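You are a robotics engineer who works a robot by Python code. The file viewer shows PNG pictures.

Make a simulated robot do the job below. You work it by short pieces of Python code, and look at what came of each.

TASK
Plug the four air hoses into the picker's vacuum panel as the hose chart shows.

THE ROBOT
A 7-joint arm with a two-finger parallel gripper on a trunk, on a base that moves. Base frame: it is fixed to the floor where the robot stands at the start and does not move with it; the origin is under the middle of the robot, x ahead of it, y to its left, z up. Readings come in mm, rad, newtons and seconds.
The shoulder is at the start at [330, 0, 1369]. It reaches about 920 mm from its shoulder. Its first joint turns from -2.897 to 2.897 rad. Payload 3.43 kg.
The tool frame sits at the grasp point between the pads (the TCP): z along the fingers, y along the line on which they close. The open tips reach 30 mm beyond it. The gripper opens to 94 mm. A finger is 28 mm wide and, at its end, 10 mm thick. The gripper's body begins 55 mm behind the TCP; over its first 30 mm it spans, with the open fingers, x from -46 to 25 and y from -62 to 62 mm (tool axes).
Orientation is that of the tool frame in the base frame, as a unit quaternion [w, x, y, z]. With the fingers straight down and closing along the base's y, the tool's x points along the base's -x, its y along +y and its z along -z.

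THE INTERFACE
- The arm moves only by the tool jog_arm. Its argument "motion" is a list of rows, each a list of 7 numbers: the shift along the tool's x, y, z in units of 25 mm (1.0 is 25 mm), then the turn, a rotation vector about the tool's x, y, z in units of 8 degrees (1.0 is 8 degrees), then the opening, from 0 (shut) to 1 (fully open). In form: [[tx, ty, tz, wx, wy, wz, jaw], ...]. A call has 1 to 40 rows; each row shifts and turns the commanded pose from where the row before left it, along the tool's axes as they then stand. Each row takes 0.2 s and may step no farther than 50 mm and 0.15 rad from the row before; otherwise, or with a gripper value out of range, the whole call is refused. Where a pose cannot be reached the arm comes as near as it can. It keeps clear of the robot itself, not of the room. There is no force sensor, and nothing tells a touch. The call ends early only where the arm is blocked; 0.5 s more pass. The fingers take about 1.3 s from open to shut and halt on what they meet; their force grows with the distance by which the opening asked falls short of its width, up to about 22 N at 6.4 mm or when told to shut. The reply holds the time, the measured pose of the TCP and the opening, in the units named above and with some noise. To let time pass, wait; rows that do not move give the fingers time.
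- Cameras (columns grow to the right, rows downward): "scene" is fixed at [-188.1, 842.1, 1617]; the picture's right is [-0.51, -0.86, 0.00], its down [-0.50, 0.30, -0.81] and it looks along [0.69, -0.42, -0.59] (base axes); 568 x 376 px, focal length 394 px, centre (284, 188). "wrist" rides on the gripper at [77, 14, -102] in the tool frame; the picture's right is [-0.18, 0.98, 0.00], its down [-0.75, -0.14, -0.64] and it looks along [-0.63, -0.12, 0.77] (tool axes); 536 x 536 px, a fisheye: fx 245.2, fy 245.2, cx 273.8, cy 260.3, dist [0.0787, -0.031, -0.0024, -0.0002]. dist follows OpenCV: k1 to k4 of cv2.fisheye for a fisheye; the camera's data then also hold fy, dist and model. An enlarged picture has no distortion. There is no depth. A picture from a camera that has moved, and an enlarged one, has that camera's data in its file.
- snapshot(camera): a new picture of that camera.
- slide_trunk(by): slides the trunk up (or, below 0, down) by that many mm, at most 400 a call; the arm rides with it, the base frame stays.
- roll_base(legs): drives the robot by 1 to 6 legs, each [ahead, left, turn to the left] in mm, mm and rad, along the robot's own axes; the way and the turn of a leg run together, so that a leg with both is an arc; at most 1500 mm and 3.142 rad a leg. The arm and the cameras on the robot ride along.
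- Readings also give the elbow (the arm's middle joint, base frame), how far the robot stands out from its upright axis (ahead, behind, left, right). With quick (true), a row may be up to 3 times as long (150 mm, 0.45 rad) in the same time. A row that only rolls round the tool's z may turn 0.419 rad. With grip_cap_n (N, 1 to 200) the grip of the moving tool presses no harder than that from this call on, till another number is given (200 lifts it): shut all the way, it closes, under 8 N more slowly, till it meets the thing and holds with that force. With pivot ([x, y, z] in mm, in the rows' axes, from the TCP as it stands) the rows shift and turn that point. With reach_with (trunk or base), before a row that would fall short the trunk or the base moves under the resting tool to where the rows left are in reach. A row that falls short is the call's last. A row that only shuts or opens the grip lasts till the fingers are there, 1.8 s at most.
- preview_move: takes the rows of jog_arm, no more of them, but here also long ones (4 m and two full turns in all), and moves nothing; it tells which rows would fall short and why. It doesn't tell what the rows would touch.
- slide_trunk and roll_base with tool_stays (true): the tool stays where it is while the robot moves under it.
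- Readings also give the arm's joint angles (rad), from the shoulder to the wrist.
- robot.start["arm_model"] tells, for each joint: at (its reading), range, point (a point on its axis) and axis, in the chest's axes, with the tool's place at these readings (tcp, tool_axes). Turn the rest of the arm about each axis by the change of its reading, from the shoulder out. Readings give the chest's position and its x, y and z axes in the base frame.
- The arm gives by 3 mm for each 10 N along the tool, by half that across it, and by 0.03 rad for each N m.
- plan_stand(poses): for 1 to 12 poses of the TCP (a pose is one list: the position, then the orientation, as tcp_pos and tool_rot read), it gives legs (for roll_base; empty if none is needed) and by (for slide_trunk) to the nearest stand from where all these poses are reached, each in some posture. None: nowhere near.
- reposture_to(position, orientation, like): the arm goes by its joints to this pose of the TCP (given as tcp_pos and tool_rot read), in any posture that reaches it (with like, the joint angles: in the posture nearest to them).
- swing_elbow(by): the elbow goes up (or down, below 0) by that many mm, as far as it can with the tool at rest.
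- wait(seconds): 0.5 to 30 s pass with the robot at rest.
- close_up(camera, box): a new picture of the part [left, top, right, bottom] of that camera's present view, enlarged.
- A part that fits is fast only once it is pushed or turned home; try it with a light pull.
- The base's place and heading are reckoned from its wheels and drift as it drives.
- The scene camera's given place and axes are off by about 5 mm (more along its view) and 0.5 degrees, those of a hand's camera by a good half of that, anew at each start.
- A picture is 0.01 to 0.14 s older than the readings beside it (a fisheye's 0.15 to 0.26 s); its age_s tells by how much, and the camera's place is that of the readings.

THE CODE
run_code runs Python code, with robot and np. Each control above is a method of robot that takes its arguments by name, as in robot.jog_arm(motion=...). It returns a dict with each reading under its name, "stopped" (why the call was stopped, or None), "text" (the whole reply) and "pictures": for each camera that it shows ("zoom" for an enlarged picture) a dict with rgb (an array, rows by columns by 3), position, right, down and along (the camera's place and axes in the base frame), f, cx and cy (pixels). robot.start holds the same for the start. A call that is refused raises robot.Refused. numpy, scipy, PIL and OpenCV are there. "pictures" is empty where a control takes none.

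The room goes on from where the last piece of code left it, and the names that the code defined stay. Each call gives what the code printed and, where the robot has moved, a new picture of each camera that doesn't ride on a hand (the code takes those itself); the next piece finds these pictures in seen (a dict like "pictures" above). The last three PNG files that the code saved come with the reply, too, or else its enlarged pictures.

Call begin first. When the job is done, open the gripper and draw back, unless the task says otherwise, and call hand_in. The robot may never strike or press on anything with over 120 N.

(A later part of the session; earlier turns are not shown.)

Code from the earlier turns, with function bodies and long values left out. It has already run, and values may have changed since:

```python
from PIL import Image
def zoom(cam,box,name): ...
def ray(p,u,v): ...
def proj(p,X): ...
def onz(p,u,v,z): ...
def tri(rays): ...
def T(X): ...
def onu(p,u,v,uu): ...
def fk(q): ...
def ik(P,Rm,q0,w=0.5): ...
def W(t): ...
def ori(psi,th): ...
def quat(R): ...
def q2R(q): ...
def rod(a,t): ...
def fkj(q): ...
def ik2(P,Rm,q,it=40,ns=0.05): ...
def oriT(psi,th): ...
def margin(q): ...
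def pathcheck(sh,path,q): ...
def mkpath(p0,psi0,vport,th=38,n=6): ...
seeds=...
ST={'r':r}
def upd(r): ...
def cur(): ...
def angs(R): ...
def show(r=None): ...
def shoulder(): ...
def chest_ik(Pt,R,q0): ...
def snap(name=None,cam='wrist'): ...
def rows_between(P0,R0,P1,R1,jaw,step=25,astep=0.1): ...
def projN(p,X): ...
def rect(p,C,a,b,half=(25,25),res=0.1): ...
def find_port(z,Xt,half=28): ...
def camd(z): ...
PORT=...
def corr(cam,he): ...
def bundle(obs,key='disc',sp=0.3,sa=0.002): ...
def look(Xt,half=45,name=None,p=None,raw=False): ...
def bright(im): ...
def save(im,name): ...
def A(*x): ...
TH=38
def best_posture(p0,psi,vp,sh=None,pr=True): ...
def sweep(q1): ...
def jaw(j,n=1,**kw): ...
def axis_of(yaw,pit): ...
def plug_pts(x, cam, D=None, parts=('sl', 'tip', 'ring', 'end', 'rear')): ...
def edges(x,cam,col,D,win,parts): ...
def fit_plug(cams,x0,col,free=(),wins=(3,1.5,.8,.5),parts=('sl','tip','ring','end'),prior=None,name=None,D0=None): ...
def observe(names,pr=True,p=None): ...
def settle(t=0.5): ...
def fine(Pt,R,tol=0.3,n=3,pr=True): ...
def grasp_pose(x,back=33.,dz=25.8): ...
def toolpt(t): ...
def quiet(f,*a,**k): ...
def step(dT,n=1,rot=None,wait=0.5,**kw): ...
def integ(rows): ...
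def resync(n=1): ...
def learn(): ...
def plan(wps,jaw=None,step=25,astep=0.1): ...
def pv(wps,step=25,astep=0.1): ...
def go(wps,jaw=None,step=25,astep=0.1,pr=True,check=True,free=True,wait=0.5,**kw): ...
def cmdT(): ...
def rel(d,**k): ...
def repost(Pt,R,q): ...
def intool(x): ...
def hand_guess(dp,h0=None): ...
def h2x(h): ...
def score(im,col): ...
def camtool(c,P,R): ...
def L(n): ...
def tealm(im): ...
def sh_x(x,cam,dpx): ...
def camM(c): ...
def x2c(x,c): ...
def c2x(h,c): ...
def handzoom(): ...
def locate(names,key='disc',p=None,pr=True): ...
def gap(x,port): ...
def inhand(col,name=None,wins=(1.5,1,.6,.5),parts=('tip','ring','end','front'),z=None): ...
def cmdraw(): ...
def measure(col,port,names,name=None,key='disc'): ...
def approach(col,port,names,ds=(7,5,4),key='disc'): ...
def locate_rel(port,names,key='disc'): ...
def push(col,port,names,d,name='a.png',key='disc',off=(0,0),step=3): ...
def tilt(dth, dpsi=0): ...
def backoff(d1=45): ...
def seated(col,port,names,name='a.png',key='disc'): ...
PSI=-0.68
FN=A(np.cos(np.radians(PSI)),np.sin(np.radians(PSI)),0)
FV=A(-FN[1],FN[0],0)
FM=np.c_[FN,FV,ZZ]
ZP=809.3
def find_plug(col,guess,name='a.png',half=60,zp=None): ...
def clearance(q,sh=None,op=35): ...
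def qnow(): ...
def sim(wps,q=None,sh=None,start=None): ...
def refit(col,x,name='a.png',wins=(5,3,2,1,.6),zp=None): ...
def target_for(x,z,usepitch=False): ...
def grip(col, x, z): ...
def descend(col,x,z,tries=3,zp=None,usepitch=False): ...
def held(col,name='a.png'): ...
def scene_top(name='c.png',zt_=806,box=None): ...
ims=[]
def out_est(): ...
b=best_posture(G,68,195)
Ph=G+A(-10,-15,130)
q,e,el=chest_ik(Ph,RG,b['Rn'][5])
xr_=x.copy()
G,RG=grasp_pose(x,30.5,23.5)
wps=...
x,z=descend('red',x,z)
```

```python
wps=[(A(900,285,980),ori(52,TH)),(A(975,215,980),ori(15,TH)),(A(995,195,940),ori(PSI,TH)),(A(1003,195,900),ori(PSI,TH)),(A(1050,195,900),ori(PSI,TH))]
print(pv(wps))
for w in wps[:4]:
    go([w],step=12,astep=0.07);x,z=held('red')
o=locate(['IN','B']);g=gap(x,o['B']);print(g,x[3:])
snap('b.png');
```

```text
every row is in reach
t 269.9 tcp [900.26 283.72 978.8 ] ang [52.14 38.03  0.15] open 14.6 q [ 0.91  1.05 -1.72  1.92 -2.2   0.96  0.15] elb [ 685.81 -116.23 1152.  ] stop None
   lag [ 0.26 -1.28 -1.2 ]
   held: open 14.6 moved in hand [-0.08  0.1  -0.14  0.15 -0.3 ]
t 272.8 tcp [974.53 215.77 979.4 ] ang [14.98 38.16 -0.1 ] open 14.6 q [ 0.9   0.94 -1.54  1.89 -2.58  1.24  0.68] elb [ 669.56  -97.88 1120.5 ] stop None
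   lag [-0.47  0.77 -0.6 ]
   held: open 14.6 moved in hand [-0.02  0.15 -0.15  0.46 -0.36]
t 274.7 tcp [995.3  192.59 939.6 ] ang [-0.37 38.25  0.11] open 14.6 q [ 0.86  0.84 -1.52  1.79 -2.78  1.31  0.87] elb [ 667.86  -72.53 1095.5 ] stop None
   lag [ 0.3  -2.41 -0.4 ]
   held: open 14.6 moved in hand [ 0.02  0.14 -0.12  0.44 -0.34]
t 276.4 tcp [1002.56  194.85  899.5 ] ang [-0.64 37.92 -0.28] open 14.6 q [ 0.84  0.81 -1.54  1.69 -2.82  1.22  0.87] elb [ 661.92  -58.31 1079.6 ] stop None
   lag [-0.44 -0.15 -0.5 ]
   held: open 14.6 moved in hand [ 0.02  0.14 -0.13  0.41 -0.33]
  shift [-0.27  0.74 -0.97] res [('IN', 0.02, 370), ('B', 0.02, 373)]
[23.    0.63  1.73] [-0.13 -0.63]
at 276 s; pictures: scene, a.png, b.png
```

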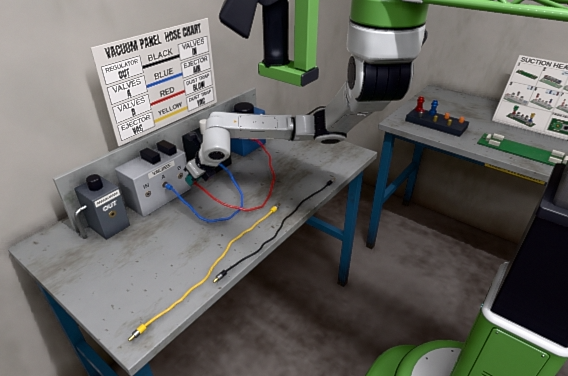

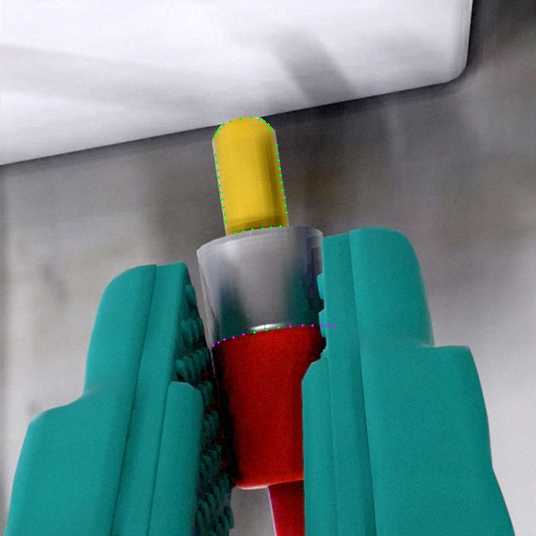

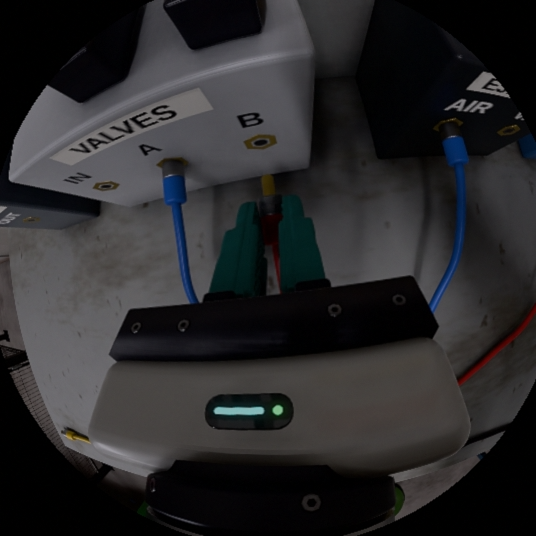

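```python
ST['t']=np.zeros(3)
def locate(names,key='disc',p=None,pr=True):
    p=p or snap();A_=np.zeros((3,3));b=np.zeros(3);rs=[]
    for n in names:
        dist=np.linalg.norm(W(PORT[n])-p['position']);X0=A(*PORT[n])+T(ST['t'])
        z=look(X0,max(22,int(245*24/dist)),None,p);d=find_port(z,X0,20)
        if d is None or not(320<d['area']<420): print('  (',n,'not seen)');continue
        o,dr=ray(z,*d[key]);M=np.eye(3)-np.outer(dr,dr);A_+=M;b+=M@(o-W(PORT[n]));rs.append((n,o,dr,d))
    w=0.003;t=np.linalg.solve(A_+w*np.eye(3),b+w*ST['t'])
    if len(rs)>1: ST['t']=0.6*ST['t']+0.4*t
    if pr: print('  shift',T(t),'res',[(n,round(float(np.linalg.norm(np.cross(W(PORT[n])+t-o,dr))),2),round(d['area'])) for n,o,dr,d in rs])
    out={}
    for n,o,dr,d in rs:
        X=W(PORT[n])+t;out[n]=T(o+dr*((X-o)@dr))
    return out
AIM=[cmdT()+FM@g]
tilt(0.8,-0.4)
approach('red','B',['IN','B'],(10,8,6,5));AIM.pop(0)
ims=[]
for d in (3,8):
    push('red','B',['IN'],d,off=(0,0.0));ims.append(np.array(Image.open('a.png')))
Image.fromarray(np.hstack(ims)).save('a.png')
```

```text
gap [10.07  1.1  -0.5 ] plug yaw,pitch [-0.54 -0.01] moved in hand [ 0.04  0.13 -0.1   0.5  -0.26] read lag [ 1.31 -0.54 -0.49]
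  gap [ 8.67  0.24 -1.05] plug yaw,pitch [-0.65  0.2 ] moved in hand [ 0.03  0.12 -0.03  0.46 -0.09] read lag [-0.19 -0.53  0.16]
  gap [ 6.17  0.5  -0.03] plug yaw,pitch [-0.61  0.33] moved in hand [ 0.03  0.12 -0.01  0.46 -0.04] read lag [-0.93 -0.64 -0.19]
  ( B not seen)
Traceback (most recent call last):
  File "code69", line 19, in <module>
    approach('red','B',['IN','B'],(10,8,6,5));AIM.pop(0)
    ~~~~~~~~^^^^^^^^^^^^^^^^^^^^^^^^^^^^^^^^^
  File "code35", line 11, in approach
    g,x=measure(col,port,names,'a.png',key);AIM.append(cmdT()+FM@g)
        ~~~~~~~^^^^^^^^^^^^^^^^^^^^^^^^^^^^
  File "code35", line 6, in measure
    x,z=quiet(inhand,col,name);o=locate(names,key=key,pr=False);g=gap(x,o[port])
                                                                        ~^^^^^^
KeyError: 'B'
at 281 s; pictures: scene, a.png
```

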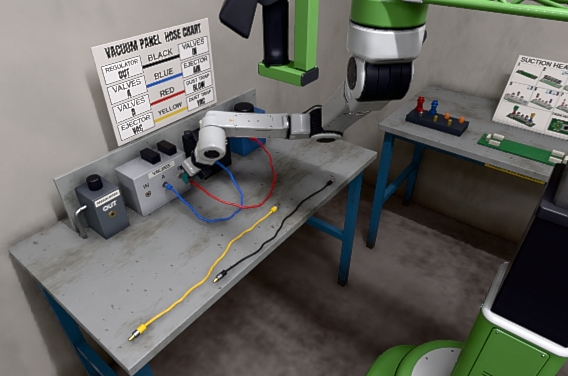

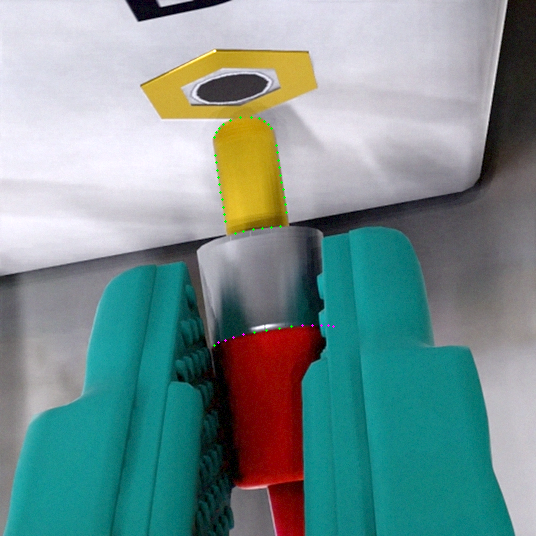

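```python
AIM.pop(0);print(np.mean(AIM,0),np.std(AIM,0))
ims=[]
for d in (3,8,13,18,20.5):
    push('red','B',['IN'],d,off=(0,0.1));ims.append(np.array(Image.open('a.png'))[80:400,100:420])
Image.fromarray(np.hstack(ims)).save('a.png')
```

```text
[1026.    196.57  900.38] [0.26 0.16 0.35]
cmd depth 3 hand gap [-2.82  0.83  0.04] plug gap [-2.77  0.89  0.08] slip -0.05 pitch 0.1 open 14.6 lag [ 0.71 -0.59  0.32]
cmd depth 8 hand gap [-7.28 -0.34  1.26] plug gap [-7.23 -0.24  1.33] slip -0.06 pitch -0.0 open 14.6 lag [-0.42 -0.03 -1.18]
cmd depth 13 hand gap [-10.18   0.13   0.77] plug gap [-10.1    0.18   1.03] slip -0.09 pitch -0.4 open 14.6 lag [-3.03 -0.18 -0.58]
cmd depth 18 hand gap [-14.62  -0.64   1.47] plug gap [-14.5   -0.39   1.63] slip -0.12 pitch -0.6 open 14.6 lag [-2.94  0.22 -0.78]
cmd depth 20.5 hand gap [-15.98   0.1    0.77] plug gap [-15.86   0.22   0.76] slip -0.11 pitch -0.3 open 14.6 lag [-3.79  0.34 -2.38]
at 287 s; pictures: scene, a.png
```

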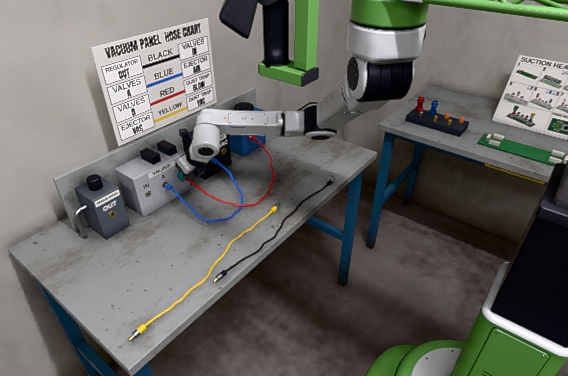

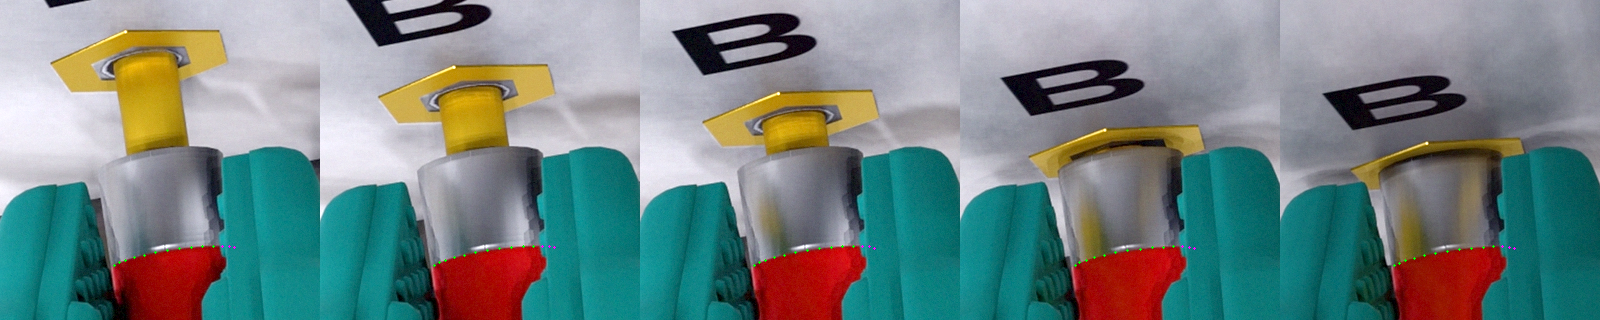

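```python
for d in (22.5,13.6,22,16.5):
    push('red','B',['IN'],d,off=(0,0.3))
jaw(0.36);settle();backoff()
seated('red','B',['IN'])
go([(A(900,150,1030),ori(0,TH))])
snap('b.png');scene_top();
```

```text
cmd depth 22.5 hand gap [-16.09  -0.46   1.5 ] plug gap [-15.9   -0.33   1.18] slip -0.19 pitch -0.2 open 14.6 lag [-5.53  0.47 -2.48]
cmd depth 13.6 hand gap [-16.43  -0.47   1.08] plug gap [-16.21  -0.38   1.32] slip -0.22 pitch 0.2 open 14.6 lag [ 2.82  0.05 -2.78]
cmd depth 22 hand gap [-16.29  -0.41   1.37] plug gap [-16.05  -0.31   1.66] slip -0.24 pitch -0.9 open 14.6 lag [-5.16  0.41 -2.18]
cmd depth 16.5 hand gap [-16.35  -0.17   0.8 ] plug gap [-16.13  -0.06   0.86] slip -0.22 pitch 0.2 open 14.6 lag [ 0.08  0.23 -2.68]
t 295.1 tcp [1015.82  195.15  933.9 ] ang [-0.89 38.62 -0.12] open 33.6 q [ 0.81  0.84 -1.47  1.71 -2.79  1.28  0.86] elb [ 677.76  -62.06 1097.4 ] stop None
   lag [ 1.51 -1.73 -1.85]
plug [1075.1   195.57  875.59   -0.85    0.83] sd [0.13 0.08 0.5  0.18 0.74] {} n [38] medres 0.015
seat [-16.23  -0.25   1.01]
t 297.4 tcp [ 898.14  148.43 1028.6 ] ang [ 0.13 37.8  -0.04] open 33.6 q [ 1.13  0.92 -1.56  2.24 -2.65  1.57  0.89] elb [ 617.21 -136.38 1114.  ] stop None
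   lag [-1.86 -1.57 -1.4 ]
at 297 s; pictures: scene, a.png, b.png, c.png
```

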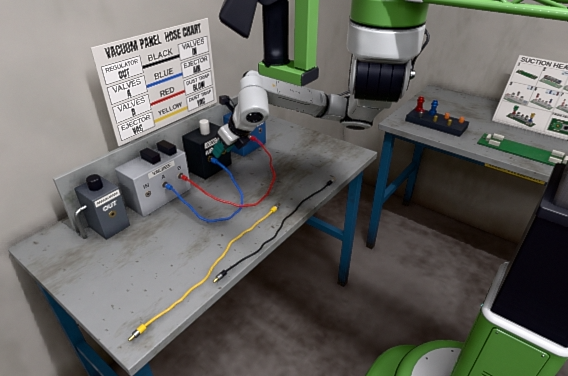

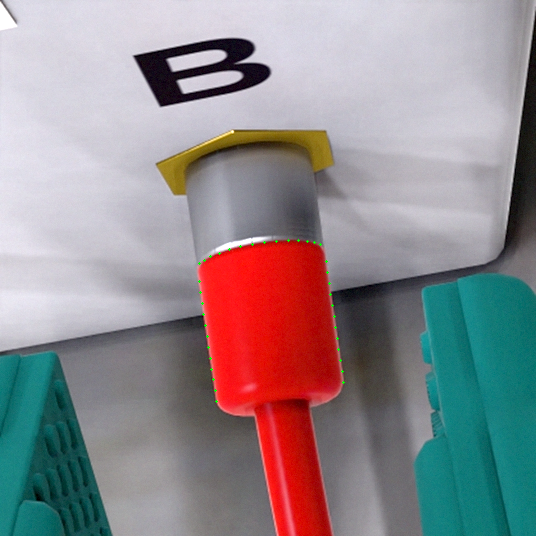

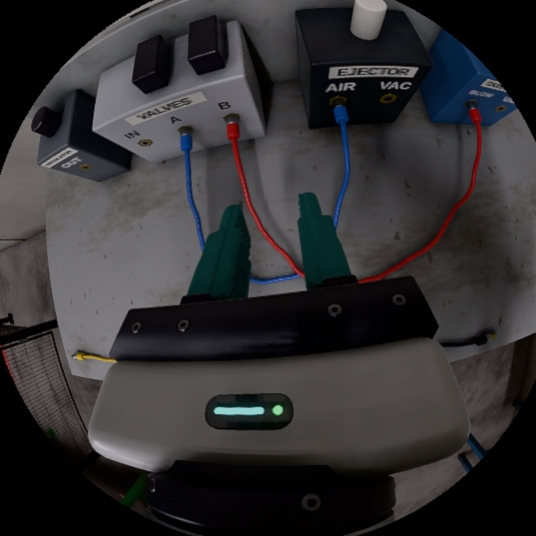

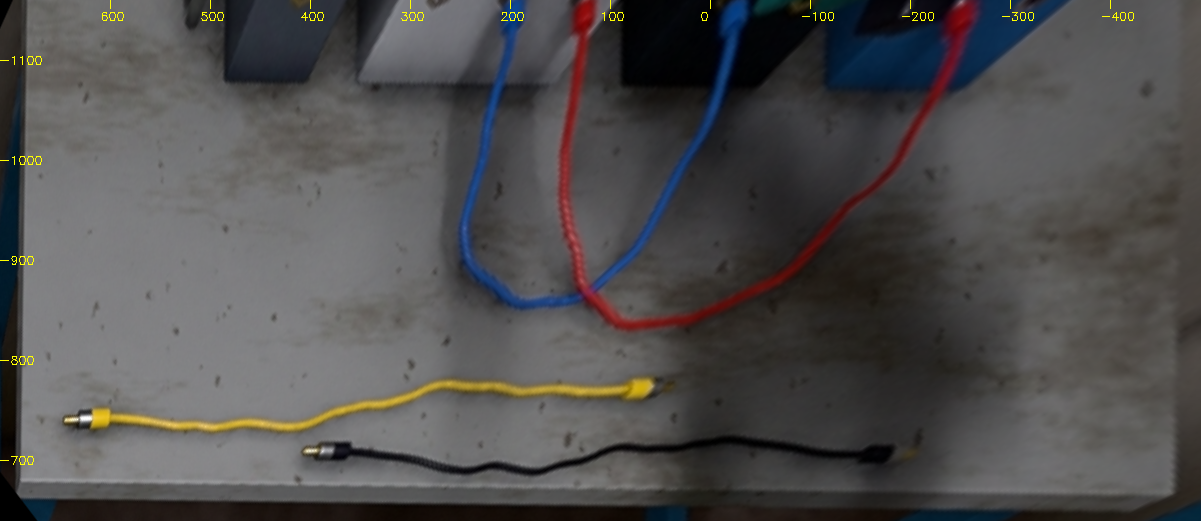

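```python
def scan(ops,us,vs,zs=(1339,),fam=('Rn',)):
    for su in us:
        for sv in vs:
            for sz in zs:
                line=''
                for p0,psi,vp in ops:
                    for f_ in fam:
                        o=pathcheck(A(su,sv,sz),mkpath(p0,psi,vp,TH,n=8),np.array(seeds[f_]))
                        if o is None: line+=' | %s none           '%f_;continue
                        qs,el=o;line+=' | %s m%.2f q6 %.2f st %.2f'%(f_,min(margin(q) for q in qs),np.abs(qs[:,5]).min(),np.abs(np.diff(qs,axis=0)).max())
                print(su,sv,sz,line)
print(shoulder())
scan([((770,85,833),-88,-213),((800,160,833),85,-9)],(400,457),(114,0,-100,-200,-300),(1339,1400))
```

```text
[ 457.39  112.62 1338.5 ]
400 114 1339  | Rn m0.20 q6 0.57 st 0.84 | Rn m0.49 q6 0.60 st 0.35
400 114 1400  | Rn m0.12 q6 0.48 st 1.06 | Rn m0.44 q6 0.51 st 0.39
400 0 1339  | Rn m0.07 q6 0.57 st 0.56 | Rn m0.34 q6 0.62 st 0.33
400 0 1400  | Rn m0.09 q6 0.46 st 0.61 | Rn m0.25 q6 0.54 st 0.35
400 -100 1339  | Rn m0.03 q6 0.65 st 0.50 | Rn m0.32 q6 0.62 st 0.33
400 -100 1400  | Rn m0.10 q6 0.54 st 0.56 | Rn m0.23 q6 0.54 st 0.36
400 -200 1339  | Rn m0.08 q6 0.75 st 0.43 | Rn m0.35 q6 0.57 st 0.37
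400 -200 1400  | Rn m0.16 q6 0.64 st 0.47 | Rn m0.27 q6 0.49 st 0.40
400 -300 1339  | Rn none            | Rn m0.44 q6 0.54 st 0.42
400 -300 1400  | Rn none            | Rn m0.38 q6 0.44 st 0.48
457 114 1339  | Rn m0.10 q6 0.57 st 0.69 | Rn m0.37 q6 0.65 st 0.32
457 114 1400  | Rn none            | Rn m0.30 q6 0.59 st 0.33
457 0 1339  | Rn none            | Rn m0.22 q6 0.72 st 0.31
457 0 1400  | Rn none            | Rn m0.12 q6 0.66 st 0.36
457 -100 1339  | Rn none            | Rn m0.20 q6 0.69 st 0.32
457 -100 1400  | Rn none            | Rn m0.10 q6 0.64 st 0.38
457 -200 1339  | Rn none            | Rn m0.24 q6 0.58 st 0.32
457 -200 1400  | Rn m0.00 q6 0.78 st 0.51 | Rn m0.14 q6 0.50 st 0.36
457 -300 1339  | Rn m0.08 q6 0.94 st 0.35 | Rn m0.33 q6 0.50 st 0.40
457 -300 1400  | Rn none            | Rn m0.25 q6 0.41 st 0.46
at 297 s; pictures: none, as the robot has not moved
```

```python
def scan2(path,us,vs,sz=1339,fam='Rn'):
    for su in us:
        line='u%d'%su
        for sv in vs:
            o=pathcheck(A(su,sv,sz),path,np.array(seeds[fam]))
            line+=' | v%d '%sv+('none      ' if o is None else 'm%.2f s%.2f'%(min(margin(q) for q in o[0]),np.abs(o[0][:,5]).min()))
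        print(line)
pk=[((770,85,900),-40,TH),((770,85,900),-65,TH),((770,85,900),-88,TH),((770,85,833),-88,TH)]
scan2(pk,(250,300,350,400),(114,0,-100,-200,-300))
ins=[((930,-213,950),0,TH),((990,-213,900),0,TH),((1045,-213,900),0,TH)]
scan2(ins,(400,457,520),(114,0,-100,-200,-300))
```

```text
u250 | v114 m0.39 s1.31 | v0 m0.36 s1.40 | v-100 m0.32 s1.43 | v-200 none       | v-300 none      
u300 | v114 m0.33 s1.40 | v0 m0.30 s1.49 | v-100 m0.30 s1.51 | v-200 none       | v-300 none      
u350 | v114 m0.27 s1.49 | v0 m0.20 s1.58 | v-100 m0.17 s1.60 | v-200 m0.25 s1.57 | v-300 none      
u400 | v114 m0.20 s1.58 | v0 m0.07 s1.67 | v-100 m0.03 s1.68 | v-200 m0.08 s1.64 | v-300 none      
u400 | v114 m0.57 s0.60 | v0 m0.67 s0.59 | v-100 m0.44 s0.66 | v-200 m0.33 s0.73 | v-300 m0.34 s0.79
u457 | v114 none       | v0 m0.60 s0.66 | v-100 m0.36 s0.78 | v-200 m0.24 s0.86 | v-300 m0.26 s0.91
u520 | v114 m0.63 s0.58 | v0 m0.53 s0.76 | v-100 m0.28 s0.91 | v-200 m0.14 s0.98 | v-300 m0.17 s1.04
at 297 s; pictures: none, as the robot has not moved
```

```python
def roll(a,l,**kw):
    r=upd(robot.roll_base(legs=[[a,l,0]],**kw));settle();show();resync(1);print('shoulder',shoulder(),ST['r']['robot x, y, heading'])
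roll(-150,-100)
go([(A(680,70,960),ori(0,TH))]);snap('b.png')
x,z=find_plug('yellow',A(770,72,ZP),half=45);xy_=x.copy()
G,RG=grasp_pose(x,30.5,23.5)
wps=[(G+A(0,0,70),RG),(G,RG),(G+A(0,-40,50),RG),(A(790,-200,890),ori(-70,TH)),(A(820,-240,900),ori(-30,TH))]
sim(wps);print(pv(wps))
```

```text
t 299.8 tcp [ 744.85   49.61 1029.4 ] ang [ 0.13 37.8  -0.04] open 33.6 q [ 1.13  0.92 -1.56  2.24 -2.65  1.57  0.89] elb [ 464.35 -235.48 1111.2 ] stop None
shoulder [ 305.43   13.91 1338.  ] [-31.0, 4.4, 0.385]
t 302.1 tcp [681.46  69.38 959.3 ] ang [ 0.04 37.95 -0.05] open 33.6 q [ 1.23  0.9  -1.9   2.33 -2.86  1.5   1.07] elb [ 435.64 -243.7  1100.4 ] stop None
   lag [ 1.46 -0.62 -0.7 ]
guess [767.04  64.47 809.3  -86.42   0.  ]
plug [767.25  63.27 808.2  -86.78  -0.07] sd [0.12 0.03 0.38 0.13 0.4 ] {} n [69] medres 0.02
    [765.54  93.72 901.7 ] e 13.2 [ 0.39  0.95 -1.48  1.39 -2.63  2.01  2.39] {'upper': 248, 'fore': 232, 'wrist': 202, 'flange': 140, 'body': 113, 'cam': 212}
    [765.54  93.72 831.7 ] e 0.0 [ 0.34  0.88 -1.5   1.21 -2.69  1.89  2.39] {'upper': 242, 'fore': 161, 'wrist': 132, 'flange': 71, 'body': 46, 'cam': 146}
    [765.54  53.72 881.7 ] e 0.0 [ 0.5   0.94 -1.55  1.41 -2.65  1.99  2.36] {'upper': 250, 'fore': 187, 'wrist': 157, 'flange': 96, 'body': 71, 'cam': 171}
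    [ 790. -200.  890.] e 0.0 [ 1.08  1.14 -1.8   1.55 -2.65  1.53  1.88] {'upper': 264, 'fore': 214, 'wrist': 183, 'flange': 122, 'body': 97, 'cam': 197}
    [ 820. -240.  900.] e 0.0 [ 1.24  1.31 -1.95  1.56 -2.54  0.91  1.31] {'upper': 354, 'fore': 233, 'wrist': 190, 'flange': 131, 'body': 106, 'cam': 206}
every row is in reach
at 302 s; pictures: scene, b.png, a.png
```

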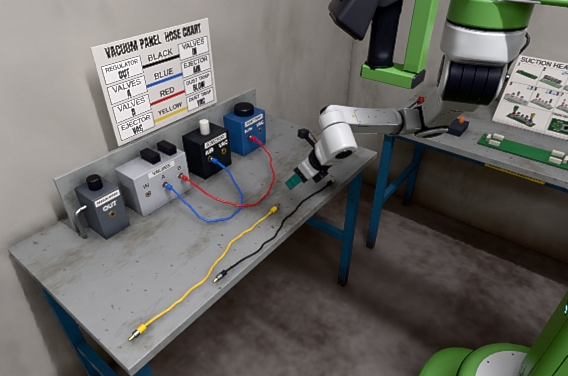

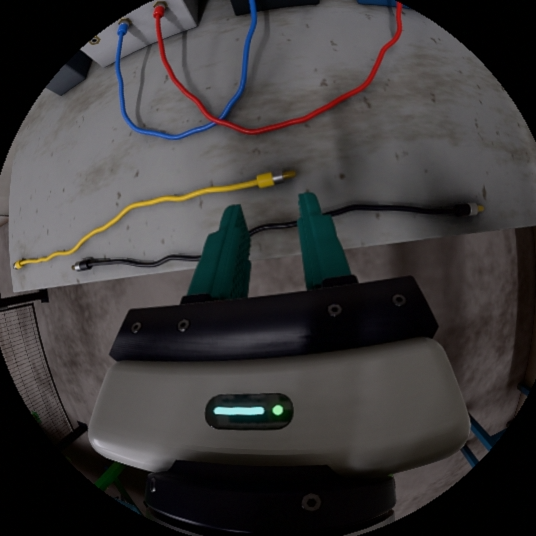

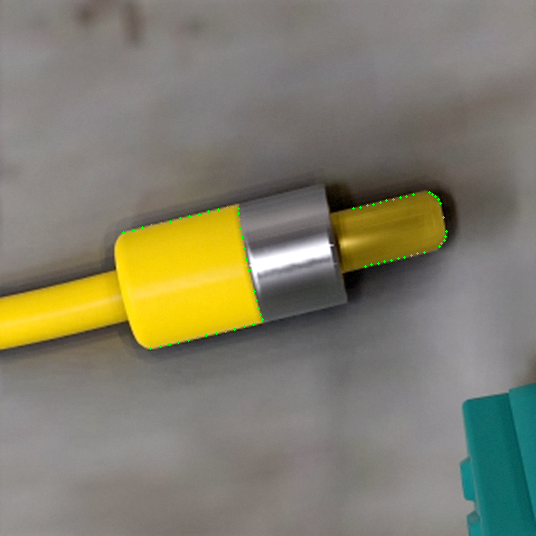

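```python
go([(G+A(0,0,70),RG)],jaw=0.4)
go([(G+A(0,0,32),RG)],step=12,pr=False)
x,z=refit('yellow',xy_)
x,z=descend('yellow',x,z)
grip('yellow',x,z)
rel(A(0,0,12),step=6,pr=False);held('yellow')
rel(A(0,-40,25),step=8,pr=False);held('yellow');
print(pv([(A(780,-200,875),ori(-87,TH)),(A(795,-370,880),ori(-80,TH)),(A(840,-340,900),ori(-20,TH)),(A(850,-270,900),ori(0,TH))]))
```

```text
t 306.2 tcp [764.73  93.89 902.  ] ang [-87.1   38.11  -0.02] open 37.9 q [ 0.33  1.19 -1.8   1.33 -2.24  1.85  2.61] elb [ 637.28  -63.63 1192.6 ] stop None
   lag [-0.81  0.17  0.3 ]
plug [765.94  62.87 808.76 -86.83  -0.14] sd [0.03 0.06 0.27 0.05 0.27] {} n [69] medres 0.004
   plug minus grip place: along -2.6 left -1.6 up -29.4, yaw -0.0
plug [767.26  63.68 809.75 -86.8   -0.04] sd [0.03 0.07 0.25 0.05 0.25] {} n [69] medres 0.009
   plug minus grip place: along 0.1 left -1.0 up -12.4, yaw 0.0
plug [767.14  63.01 809.09 -86.78  -0.05] sd [0.03 0.06 0.23 0.05 0.24] {} n [69] medres 0.017
   plug minus grip place: along -0.2 left 1.0 up 0.5, yaw 0.0
t 310.6 tcp [762.76  94.9  833.3 ] ang [-87.1   38.11  -0.02] open 37.9 q [ 0.27  1.09 -1.83  1.15 -2.3   1.73  2.59] elb [ 628.72  -37.37 1154.9 ] stop None
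{'upper': 289, 'fore': 157, 'wrist': 135, 'flange': 73, 'body': 47, 'cam': 148}
t 312.7 tcp [763.06  95.1  833.6 ] ang [-87.1   38.11  -0.02] open 14.4 q [ 0.27  1.09 -1.83  1.15 -2.3   1.73  2.58] elb [ 625.88  -38.82 1159.8 ] stop None
plug [766.28  62.98 809.29 -86.92  -0.54] sd [0.03 0.03 0.09 0.2  0.15] {} n [48] medres 0.022
   vs stored [-0.11 -0.14 -0.18 -0.1  -0.49]
   held: open 14.4 moved in hand [-0.1   0.15 -0.15 -0.03 -0.38]
   held: open 14.4 moved in hand [-0.1   0.16 -0.17 -0.03 -0.44]
every row is in reach
at 316 s; pictures: scene, a.png
```

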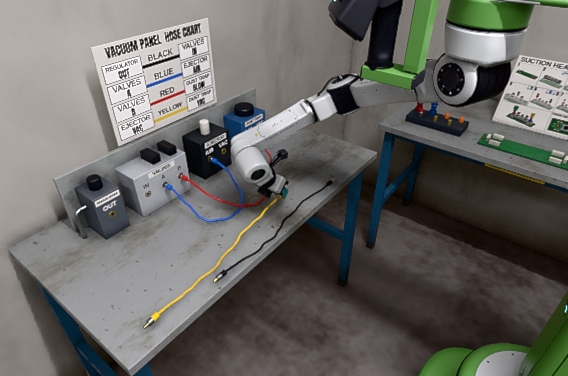

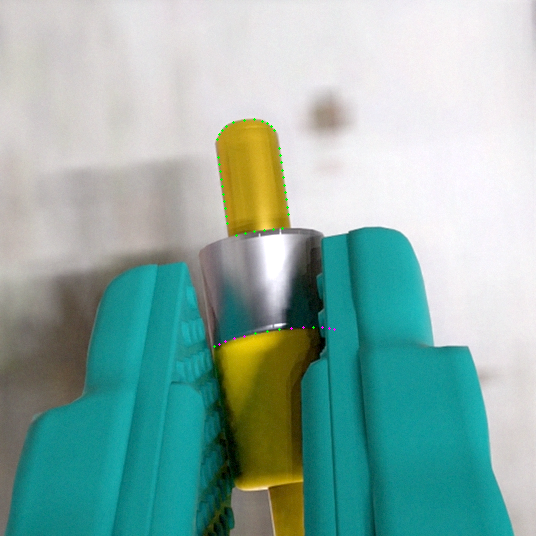

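```python
go([(A(775,-150,872),ori(-87,TH))],step=14);held('yellow')
go([(A(785,-350,875),ori(-84,TH))],step=14);held('yellow')
scene_top();
```

```text
t 320.0 tcp [ 775.53 -149.87  871.  ] ang [-86.83  38.06  -0.03] open 14.4 q [ 0.81  1.28 -2.01  1.4  -2.32  1.55  2.35] elb [ 569.7 -214.2 1218.1] stop None
   lag [ 0.53  0.13 -1.  ]
   held: open 14.4 moved in hand [-0.1   0.12 -0.21 -0.06 -0.52]
t 323.9 tcp [ 786.42 -350.37  872.8 ] ang [-83.93  38.17  -0.23] open 14.3 q [ 1.04  1.34 -2.04  1.14 -2.33  1.2   1.95] elb [ 512.4  -277.98 1236.7 ] stop None
   lag [ 1.42 -0.37 -2.2 ]
   held: open 14.3 moved in hand [-0.13  0.11 -0.25  0.   -0.63]
at 324 s; pictures: scene, a.png, c.png
```

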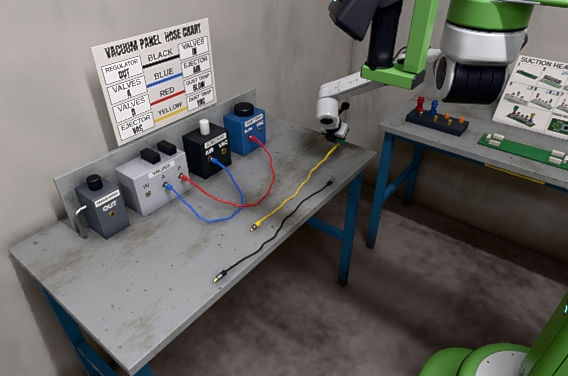

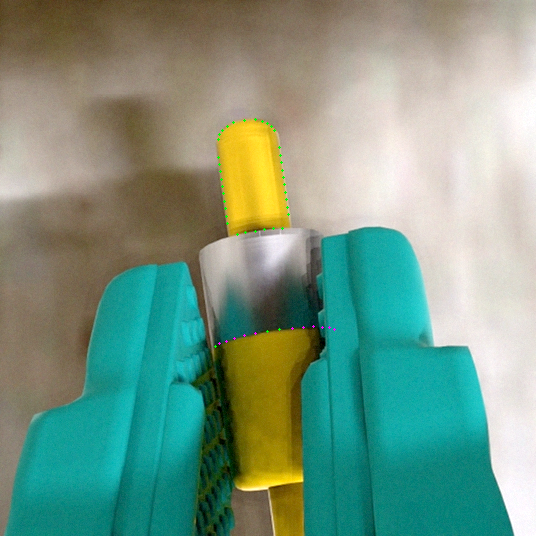

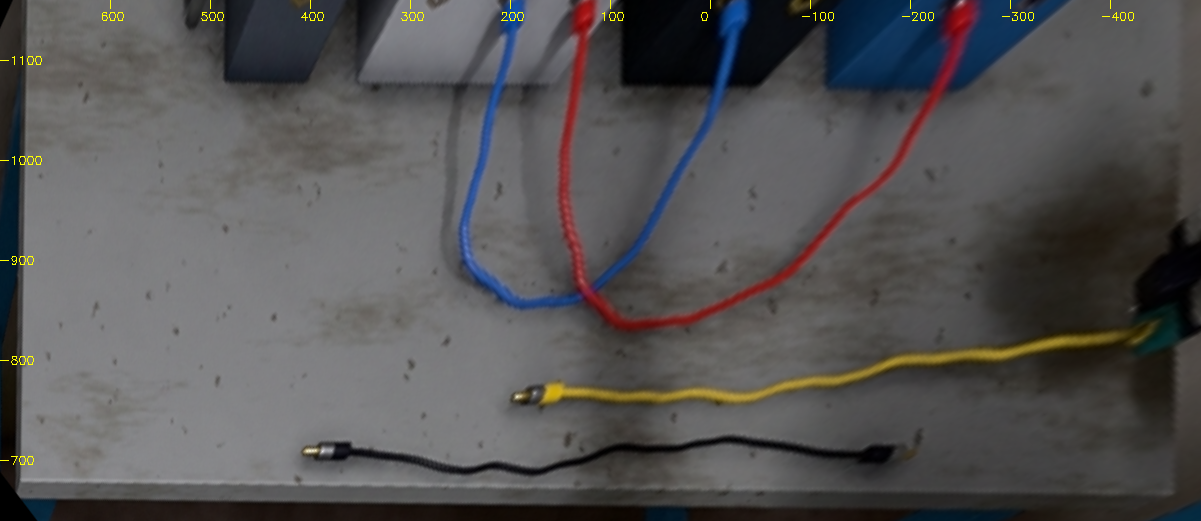

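```python
go([(A(885,-320,893),ori(-45,TH))],step=12,astep=0.07);held('yellow')
roll(140,-10,tool_stays=True);held('yellow')
wps=[(A(950,-255,900),ori(-15,TH)),(A(990,-213,900),ori(PSI,TH)),(A(1045,-213,900),ori(PSI,TH))]
sim(wps);print(pv(wps))
```

```text
t 326.9 tcp [ 885.55 -320.67  892.3 ] ang [-44.94  38.09  -0.18] open 14.3 q [ 0.99  1.38 -2.04  1.07 -2.28  0.77  1.38] elb [ 530.28 -271.78 1250.8 ] stop None
   lag [ 0.55 -0.67 -0.7 ]
   held: open 14.3 moved in hand [-0.26 -0.04 -0.28 -0.25 -0.69]
t 330.9 tcp [ 886.31 -320.66  892.7 ] ang [-44.98  38.11  -0.07] open 14.3 q [ 1.3   1.45 -2.15  1.64 -2.57  0.92  1.7 ] elb [ 573.13 -338.58 1277.9 ] stop None
shoulder [ 446.58    4.07 1340.  ] [105.4, 47.8, 0.381]
   held: open 14.3 moved in hand [-0.25 -0.02 -0.28 -0.26 -0.69]
    [ 950. -255.  900.] e 0.0 [ 1.15  1.54 -2.24  1.57 -2.49  0.54  1.4 ] {'upper': 418, 'fore': 181, 'wrist': 183, 'flange': 134, 'body': 108, 'cam': 121}
    [ 990. -213.  900.] e 0.0 [ 0.98  1.6  -2.35  1.45 -2.37  0.3   1.26] {'upper': 439, 'fore': 146, 'wrist': 148, 'flange': 106, 'body': 94, 'cam': 80}
    [1045. -213.  900.] e 18.6 [ 0.73  1.65 -2.57  1.21 -2.1   0.09  1.27] {'upper': 377, 'fore': 100, 'wrist': 102, 'flange': 49, 'body': 34, 'cam': 36}
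every row is in reach
at 331 s; pictures: scene, a.png
```

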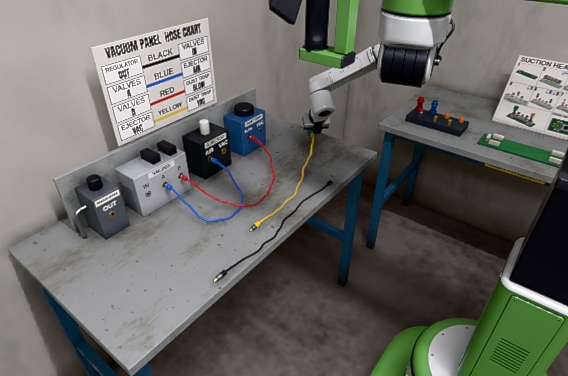

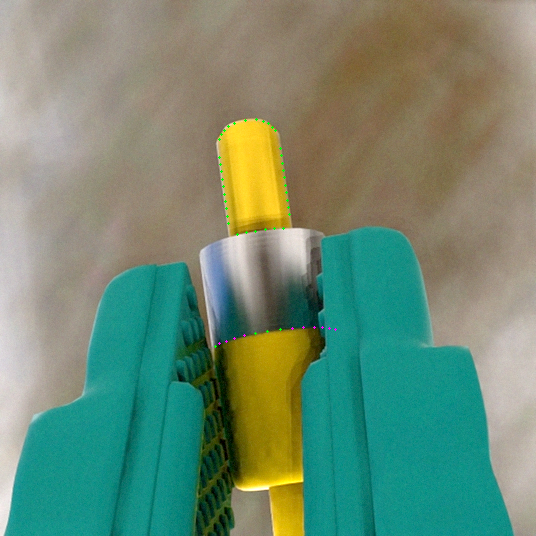

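```python
upd(robot.swing_elbow(by=-110));settle();show();resync(1)
wps=[(A(945,-255,900),ori(-15,TH)),(A(975,-213,900),ori(PSI,TH)),(A(1045,-213,900),ori(PSI,TH))]
print(pv(wps))
go(wps[:2],step=12,astep=0.07);x,z=held('yellow')
ST['t']=np.zeros(3)
for i in range(3): o=locate(['EV','TV'])
g=gap(x,o['TV']);print(g,x[3:])
snap('b.png');
```

```text
t 332.6 tcp [ 886.25 -320.53  892.8 ] ang [-44.98  38.11  -0.07] open 14.4 q [ 1.52  1.12 -1.83  1.66 -2.69  1.09  1.25] elb [ 497.8  -323.08 1169.5 ] stop None
every row is in reach
t 336.8 tcp [ 978.28 -211.95  899.2 ] ang [-0.75 37.86  0.04] open 14.3 q [ 1.26  1.3  -1.98  1.48 -2.22  0.56  0.61] elb [ 584.92 -322.83 1224.2 ] stop None
   lag [ 3.28  1.05 -0.8 ]
   held: open 14.3 moved in hand [-0.21 -0.2  -0.41 -0.53 -1.05]
  shift [-0.4   0.49 -0.74] res [('EV', 0.11, 371), ('TV', 0.11, 365)]
  shift [-0.4   0.49 -0.71] res [('EV', 0.12, 370), ('TV', 0.12, 364)]
  shift [-0.42  0.49 -0.67] res [('EV', 0.13, 369), ('TV', 0.13, 364)]
[44.78 -0.51  2.14] [-1.35 -1.69]
at 337 s; pictures: scene, a.png, b.png
```

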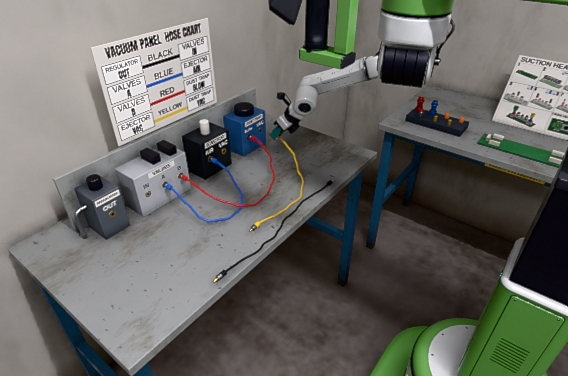

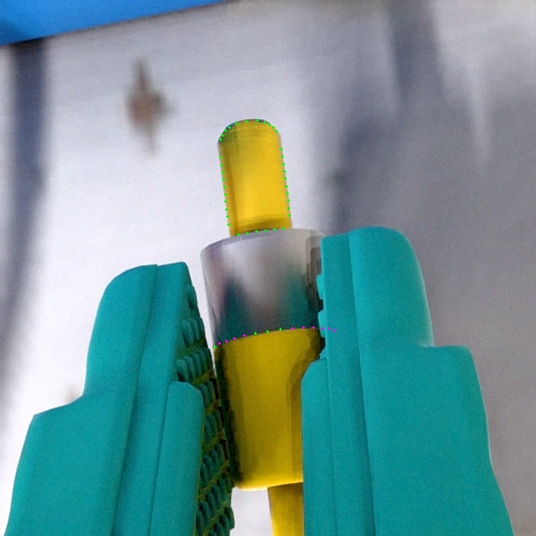

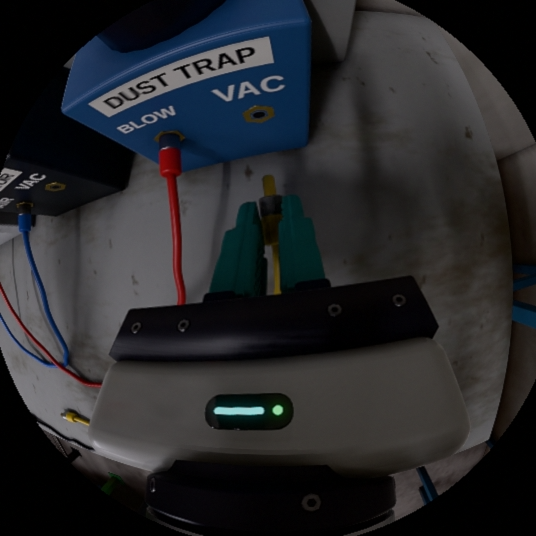

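```python
ST['hc']=x2c((x+c2x(ST['hc'],z))/2,z)
AIM=[cmdT()+FM@g]
tilt(1.5,0.5)
approach('yellow','TV',['EV','TV'],(12,10,8,6.5));AIM.pop(0)
ims=[]
for d in (3,8):
    push('yellow','TV',['EV'],d,off=(0,0.0));ims.append(np.array(Image.open('a.png')))
Image.fromarray(np.hstack(ims)).save('a.png')
```

```text
gap [13.5   0.01 -1.31] plug yaw,pitch [-0.4   0.56] moved in hand [-0.06 -0.17  0.07 -0.04  0.21] read lag [-0.26  0.73 -0.16]
  gap [10.04 -0.37 -0.33] plug yaw,pitch [-0.3   0.55] moved in hand [-0.07 -0.17  0.11  0.01  0.33] read lag [ 0.37  2.2  -0.11]
  gap [ 7.72  0.32 -0.22] plug yaw,pitch [-0.33  0.57] moved in hand [-0.07 -0.19  0.14  0.07  0.39] read lag [ 0.85  0.49 -0.7 ]
  gap [6.45 0.02 0.  ] plug yaw,pitch [-0.28  0.68] moved in hand [-0.07 -0.19  0.14  0.07  0.38] read lag [0.48 0.65 0.16]
aim [1021.42 -213.84  900.04] [0.49 0.18 0.44]
cmd depth 3 hand gap [-3.   -0.34  0.88] plug gap [-3.01 -0.91 -0.03] slip 0.02 pitch 1.5 open 14.3 lag [1.33 1.73 0.36]
cmd depth 8 hand gap [-6.97  0.83  0.13] plug gap [-6.85  0.69  0.19] slip -0.13 pitch -0.1 open 14.3 lag [-0.78  0.95 -0.04]
at 346 s; pictures: scene, a.png
```

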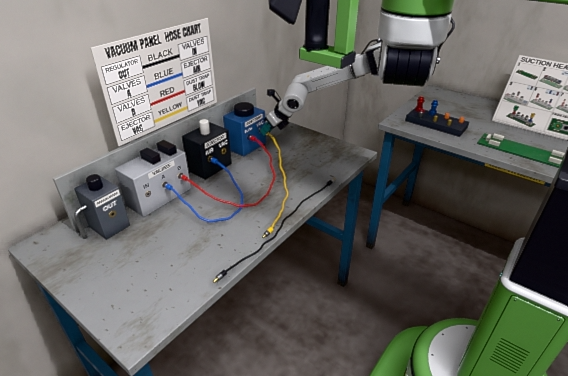

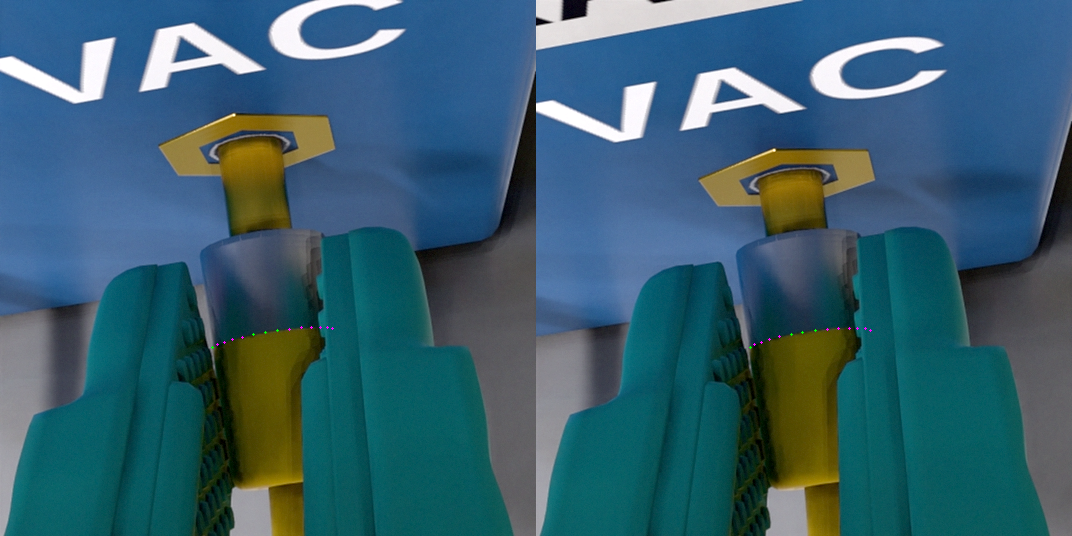

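```python
ims=[]
for d in (14,19,21.5,23):
    push('yellow','TV',['EV'],d,off=(0,0.2));ims.append(np.array(Image.open('a.png'))[100:400,100:420])
Image.fromarray(np.hstack(ims)).save('a.png');scene_top();
```

```text
cmd depth 14 hand gap [-10.1    1.01  -0.14] plug gap [-10.01  -0.18  -0.64] slip -0.08 pitch 0.7 open 14.3 lag [-3.19  3.25 -0.04]
cmd depth 19 hand gap [-13.9    0.29   0.32] plug gap [-13.82  -0.15  -0.14] slip -0.08 pitch 0.4 open 14.3 lag [-4.63  0.91  0.46]
cmd depth 21.5 hand gap [-15.83  -0.55   1.02] plug gap [-15.67  -0.73   1.19] slip -0.15 pitch -0.5 open 14.3 lag [-5.84  1.18 -0.24]
cmd depth 23 hand gap [-15.76   0.33   0.44] plug gap [-15.58   0.1    0.66] slip -0.17 pitch -0.8 open 14.3 lag [-7.25  1.17 -0.14]
at 350 s; pictures: scene, a.png, c.png
```

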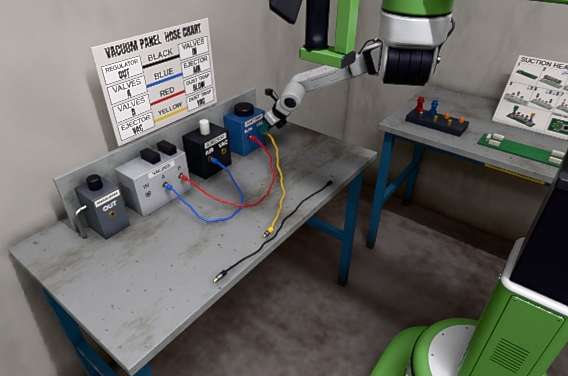

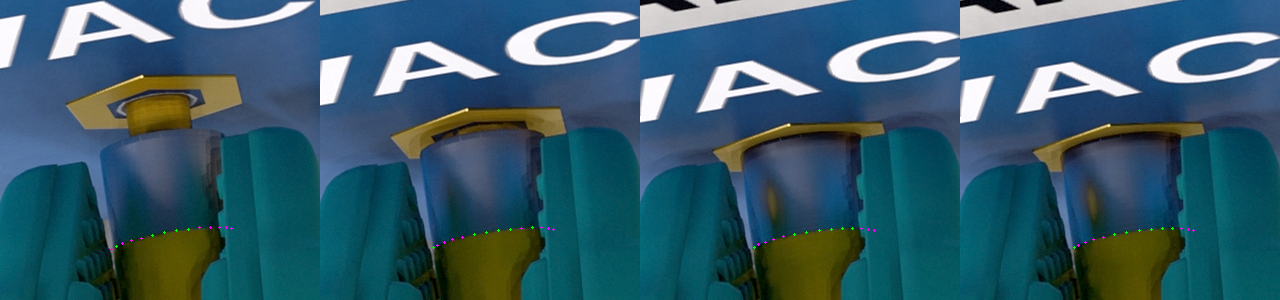

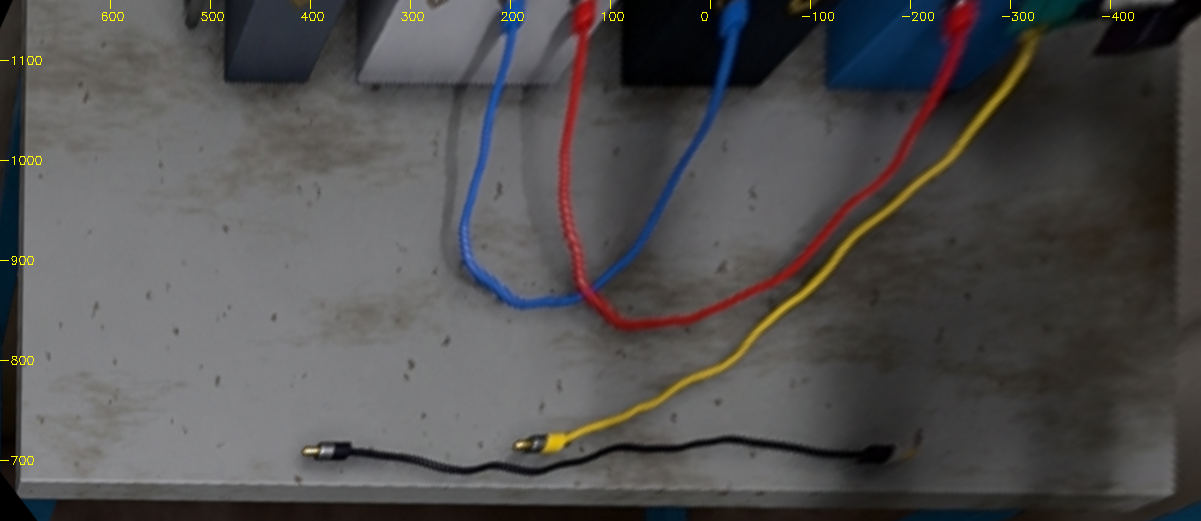

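```python
for d in (13.4,22,16.2):
    push('yellow','TV',['EV'],d,off=(0,0.2))
jaw(0.36);settle();backoff()
seated('yellow','TV',['EV'])
go([(A(930,-150,1000),ori(0,TH))])
xy_=A(715,175,ZP,97,0);G,RG=grasp_pose(xy_,30.5,23.5)
b=best_posture(G,97,-9)
wps=[(A(780,100,980),ori(40,TH)),(G+A(0,-10,90),RG),(G,RG),(G+A(40,-10,80),RG),(A(880,60,990),ori(40,TH)),(A(950,0,980),ori(0,TH)),(A(1000,-9,902),ori(PSI,TH)),(A(1050,-9,902),ori(PSI,TH))]
sim(wps);print(pv(wps))
```

```text
cmd depth 13.4 hand gap [-15.36   0.21   0.03] plug gap [-15.23  -0.03   0.41] slip -0.13 pitch -0.0 open 14.3 lag [ 1.85  1.14 -0.34]
cmd depth 22 hand gap [-15.52  -0.17   0.31] plug gap [-15.34  -0.36   0.49] slip -0.18 pitch -0.7 open 14.3 lag [-6.31  1.28  0.16]
cmd depth 16.2 hand gap [-15.67   0.28   0.38] plug gap [-15.49   0.19   0.58] slip -0.17 pitch -0.2 open 14.3 lag [-0.64  1.16 -0.14]
t 357.2 tcp [1009.78 -212.38  934.6 ] ang [-0.29 39.68 -0.2 ] open 33.4 q [ 1.2   1.37 -1.96  1.43 -2.12  0.53  0.58] elb [ 607.99 -319.03 1251.9 ] stop None
   lag [ 0.57  1.54 -0.19]
plug [1069.99 -215.22  876.36   -0.91    1.26] sd [0.11 0.07 0.27 0.18 0.62] {} n [38] medres 0.017
seat [-15.51   1.28  -0.42]
t 359.2 tcp [ 929.68 -148.76  999.6 ] ang [ 0.11 37.92  0.09] open 33.4 q [ 1.35  1.42 -1.88  1.91 -2.32  0.83  0.86] elb [ 561.1 -345.5 1277.2] stop None
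   lag [-0.32  1.24 -0.4 ]
  0.24 Rn step 0.36 el 1072 [ 0.84  1.23 -1.89  1.5  -2.52  0.84  1.1 ] [ 1.25  0.96 -2.11  1.96 -1.81  0.95 -0.95]
  0.10 Lf step 0.44 el 1112 [-0.81  1.17  1.83  1.51 -0.58 -0.91  2.06] [-1.02  1.35  2.23  2.   -0.88 -1.75  0.23]
    [780. 100. 980.] e 0.0 [ 1.13  1.28 -2.03  2.35 -2.55  0.95  0.78] {'upper': 353, 'fore': 263, 'wrist': 265, 'flange': 210, 'body': 192, 'cam': 195}
    [718.72 134.73 922.8 ] e 0.0 [ 0.51  1.72 -2.55  2.06 -2.33 -0.01  0.32] {'upper': 334, 'fore': 238, 'wrist': 225, 'flange': 162, 'body': 137, 'cam': 237}
    [718.72 144.73 832.8 ] e 14.8 [ 0.47  1.49 -2.57  1.84 -2.41 -0.01  0.3 ] {'upper': 331, 'fore': 152, 'wrist': 139, 'flange': 77, 'body': 51, 'cam': 154}
    [758.72 134.73 912.8 ] e 20.1 [ 0.41  1.75 -2.57  1.94 -2.4  -0.13  0.47] {'upper': 321, 'fore': 181, 'wrist': 166, 'flange': 104, 'body': 78, 'cam': 181}
    [880.  60. 990.] e 0.0 [ 0.99  1.55 -2.05  2.05 -2.29  0.59  0.74] {'upper': 332, 'fore': 220, 'wrist': 222, 'flange': 161, 'body': 135, 'cam': 211}
    [950.   0. 980.] e 0.0 [ 1.01  1.31 -1.84  1.95 -2.53  1.11  1.19] {'upper': 368, 'fore': 224, 'wrist': 226, 'flange': 172, 'body': 159, 'cam': 158}
    [1000.   -9.  902.] e 0.0 [ 0.91  1.21 -1.89  1.64 -2.59  0.93  1.13] {'upper': 330, 'fore': 139, 'wrist': 141, 'flange': 98, 'body': 86, 'cam': 72}
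    [1050.   -9.  902.] e 0.0 [ 0.81  1.22 -1.84  1.43 -2.49  0.84  1.04] {'upper': 333, 'fore': 99, 'wrist': 101, 'flange': 51, 'body': 36, 'cam': 33}
every row is in reach
at 359 s; pictures: scene, a.png
```

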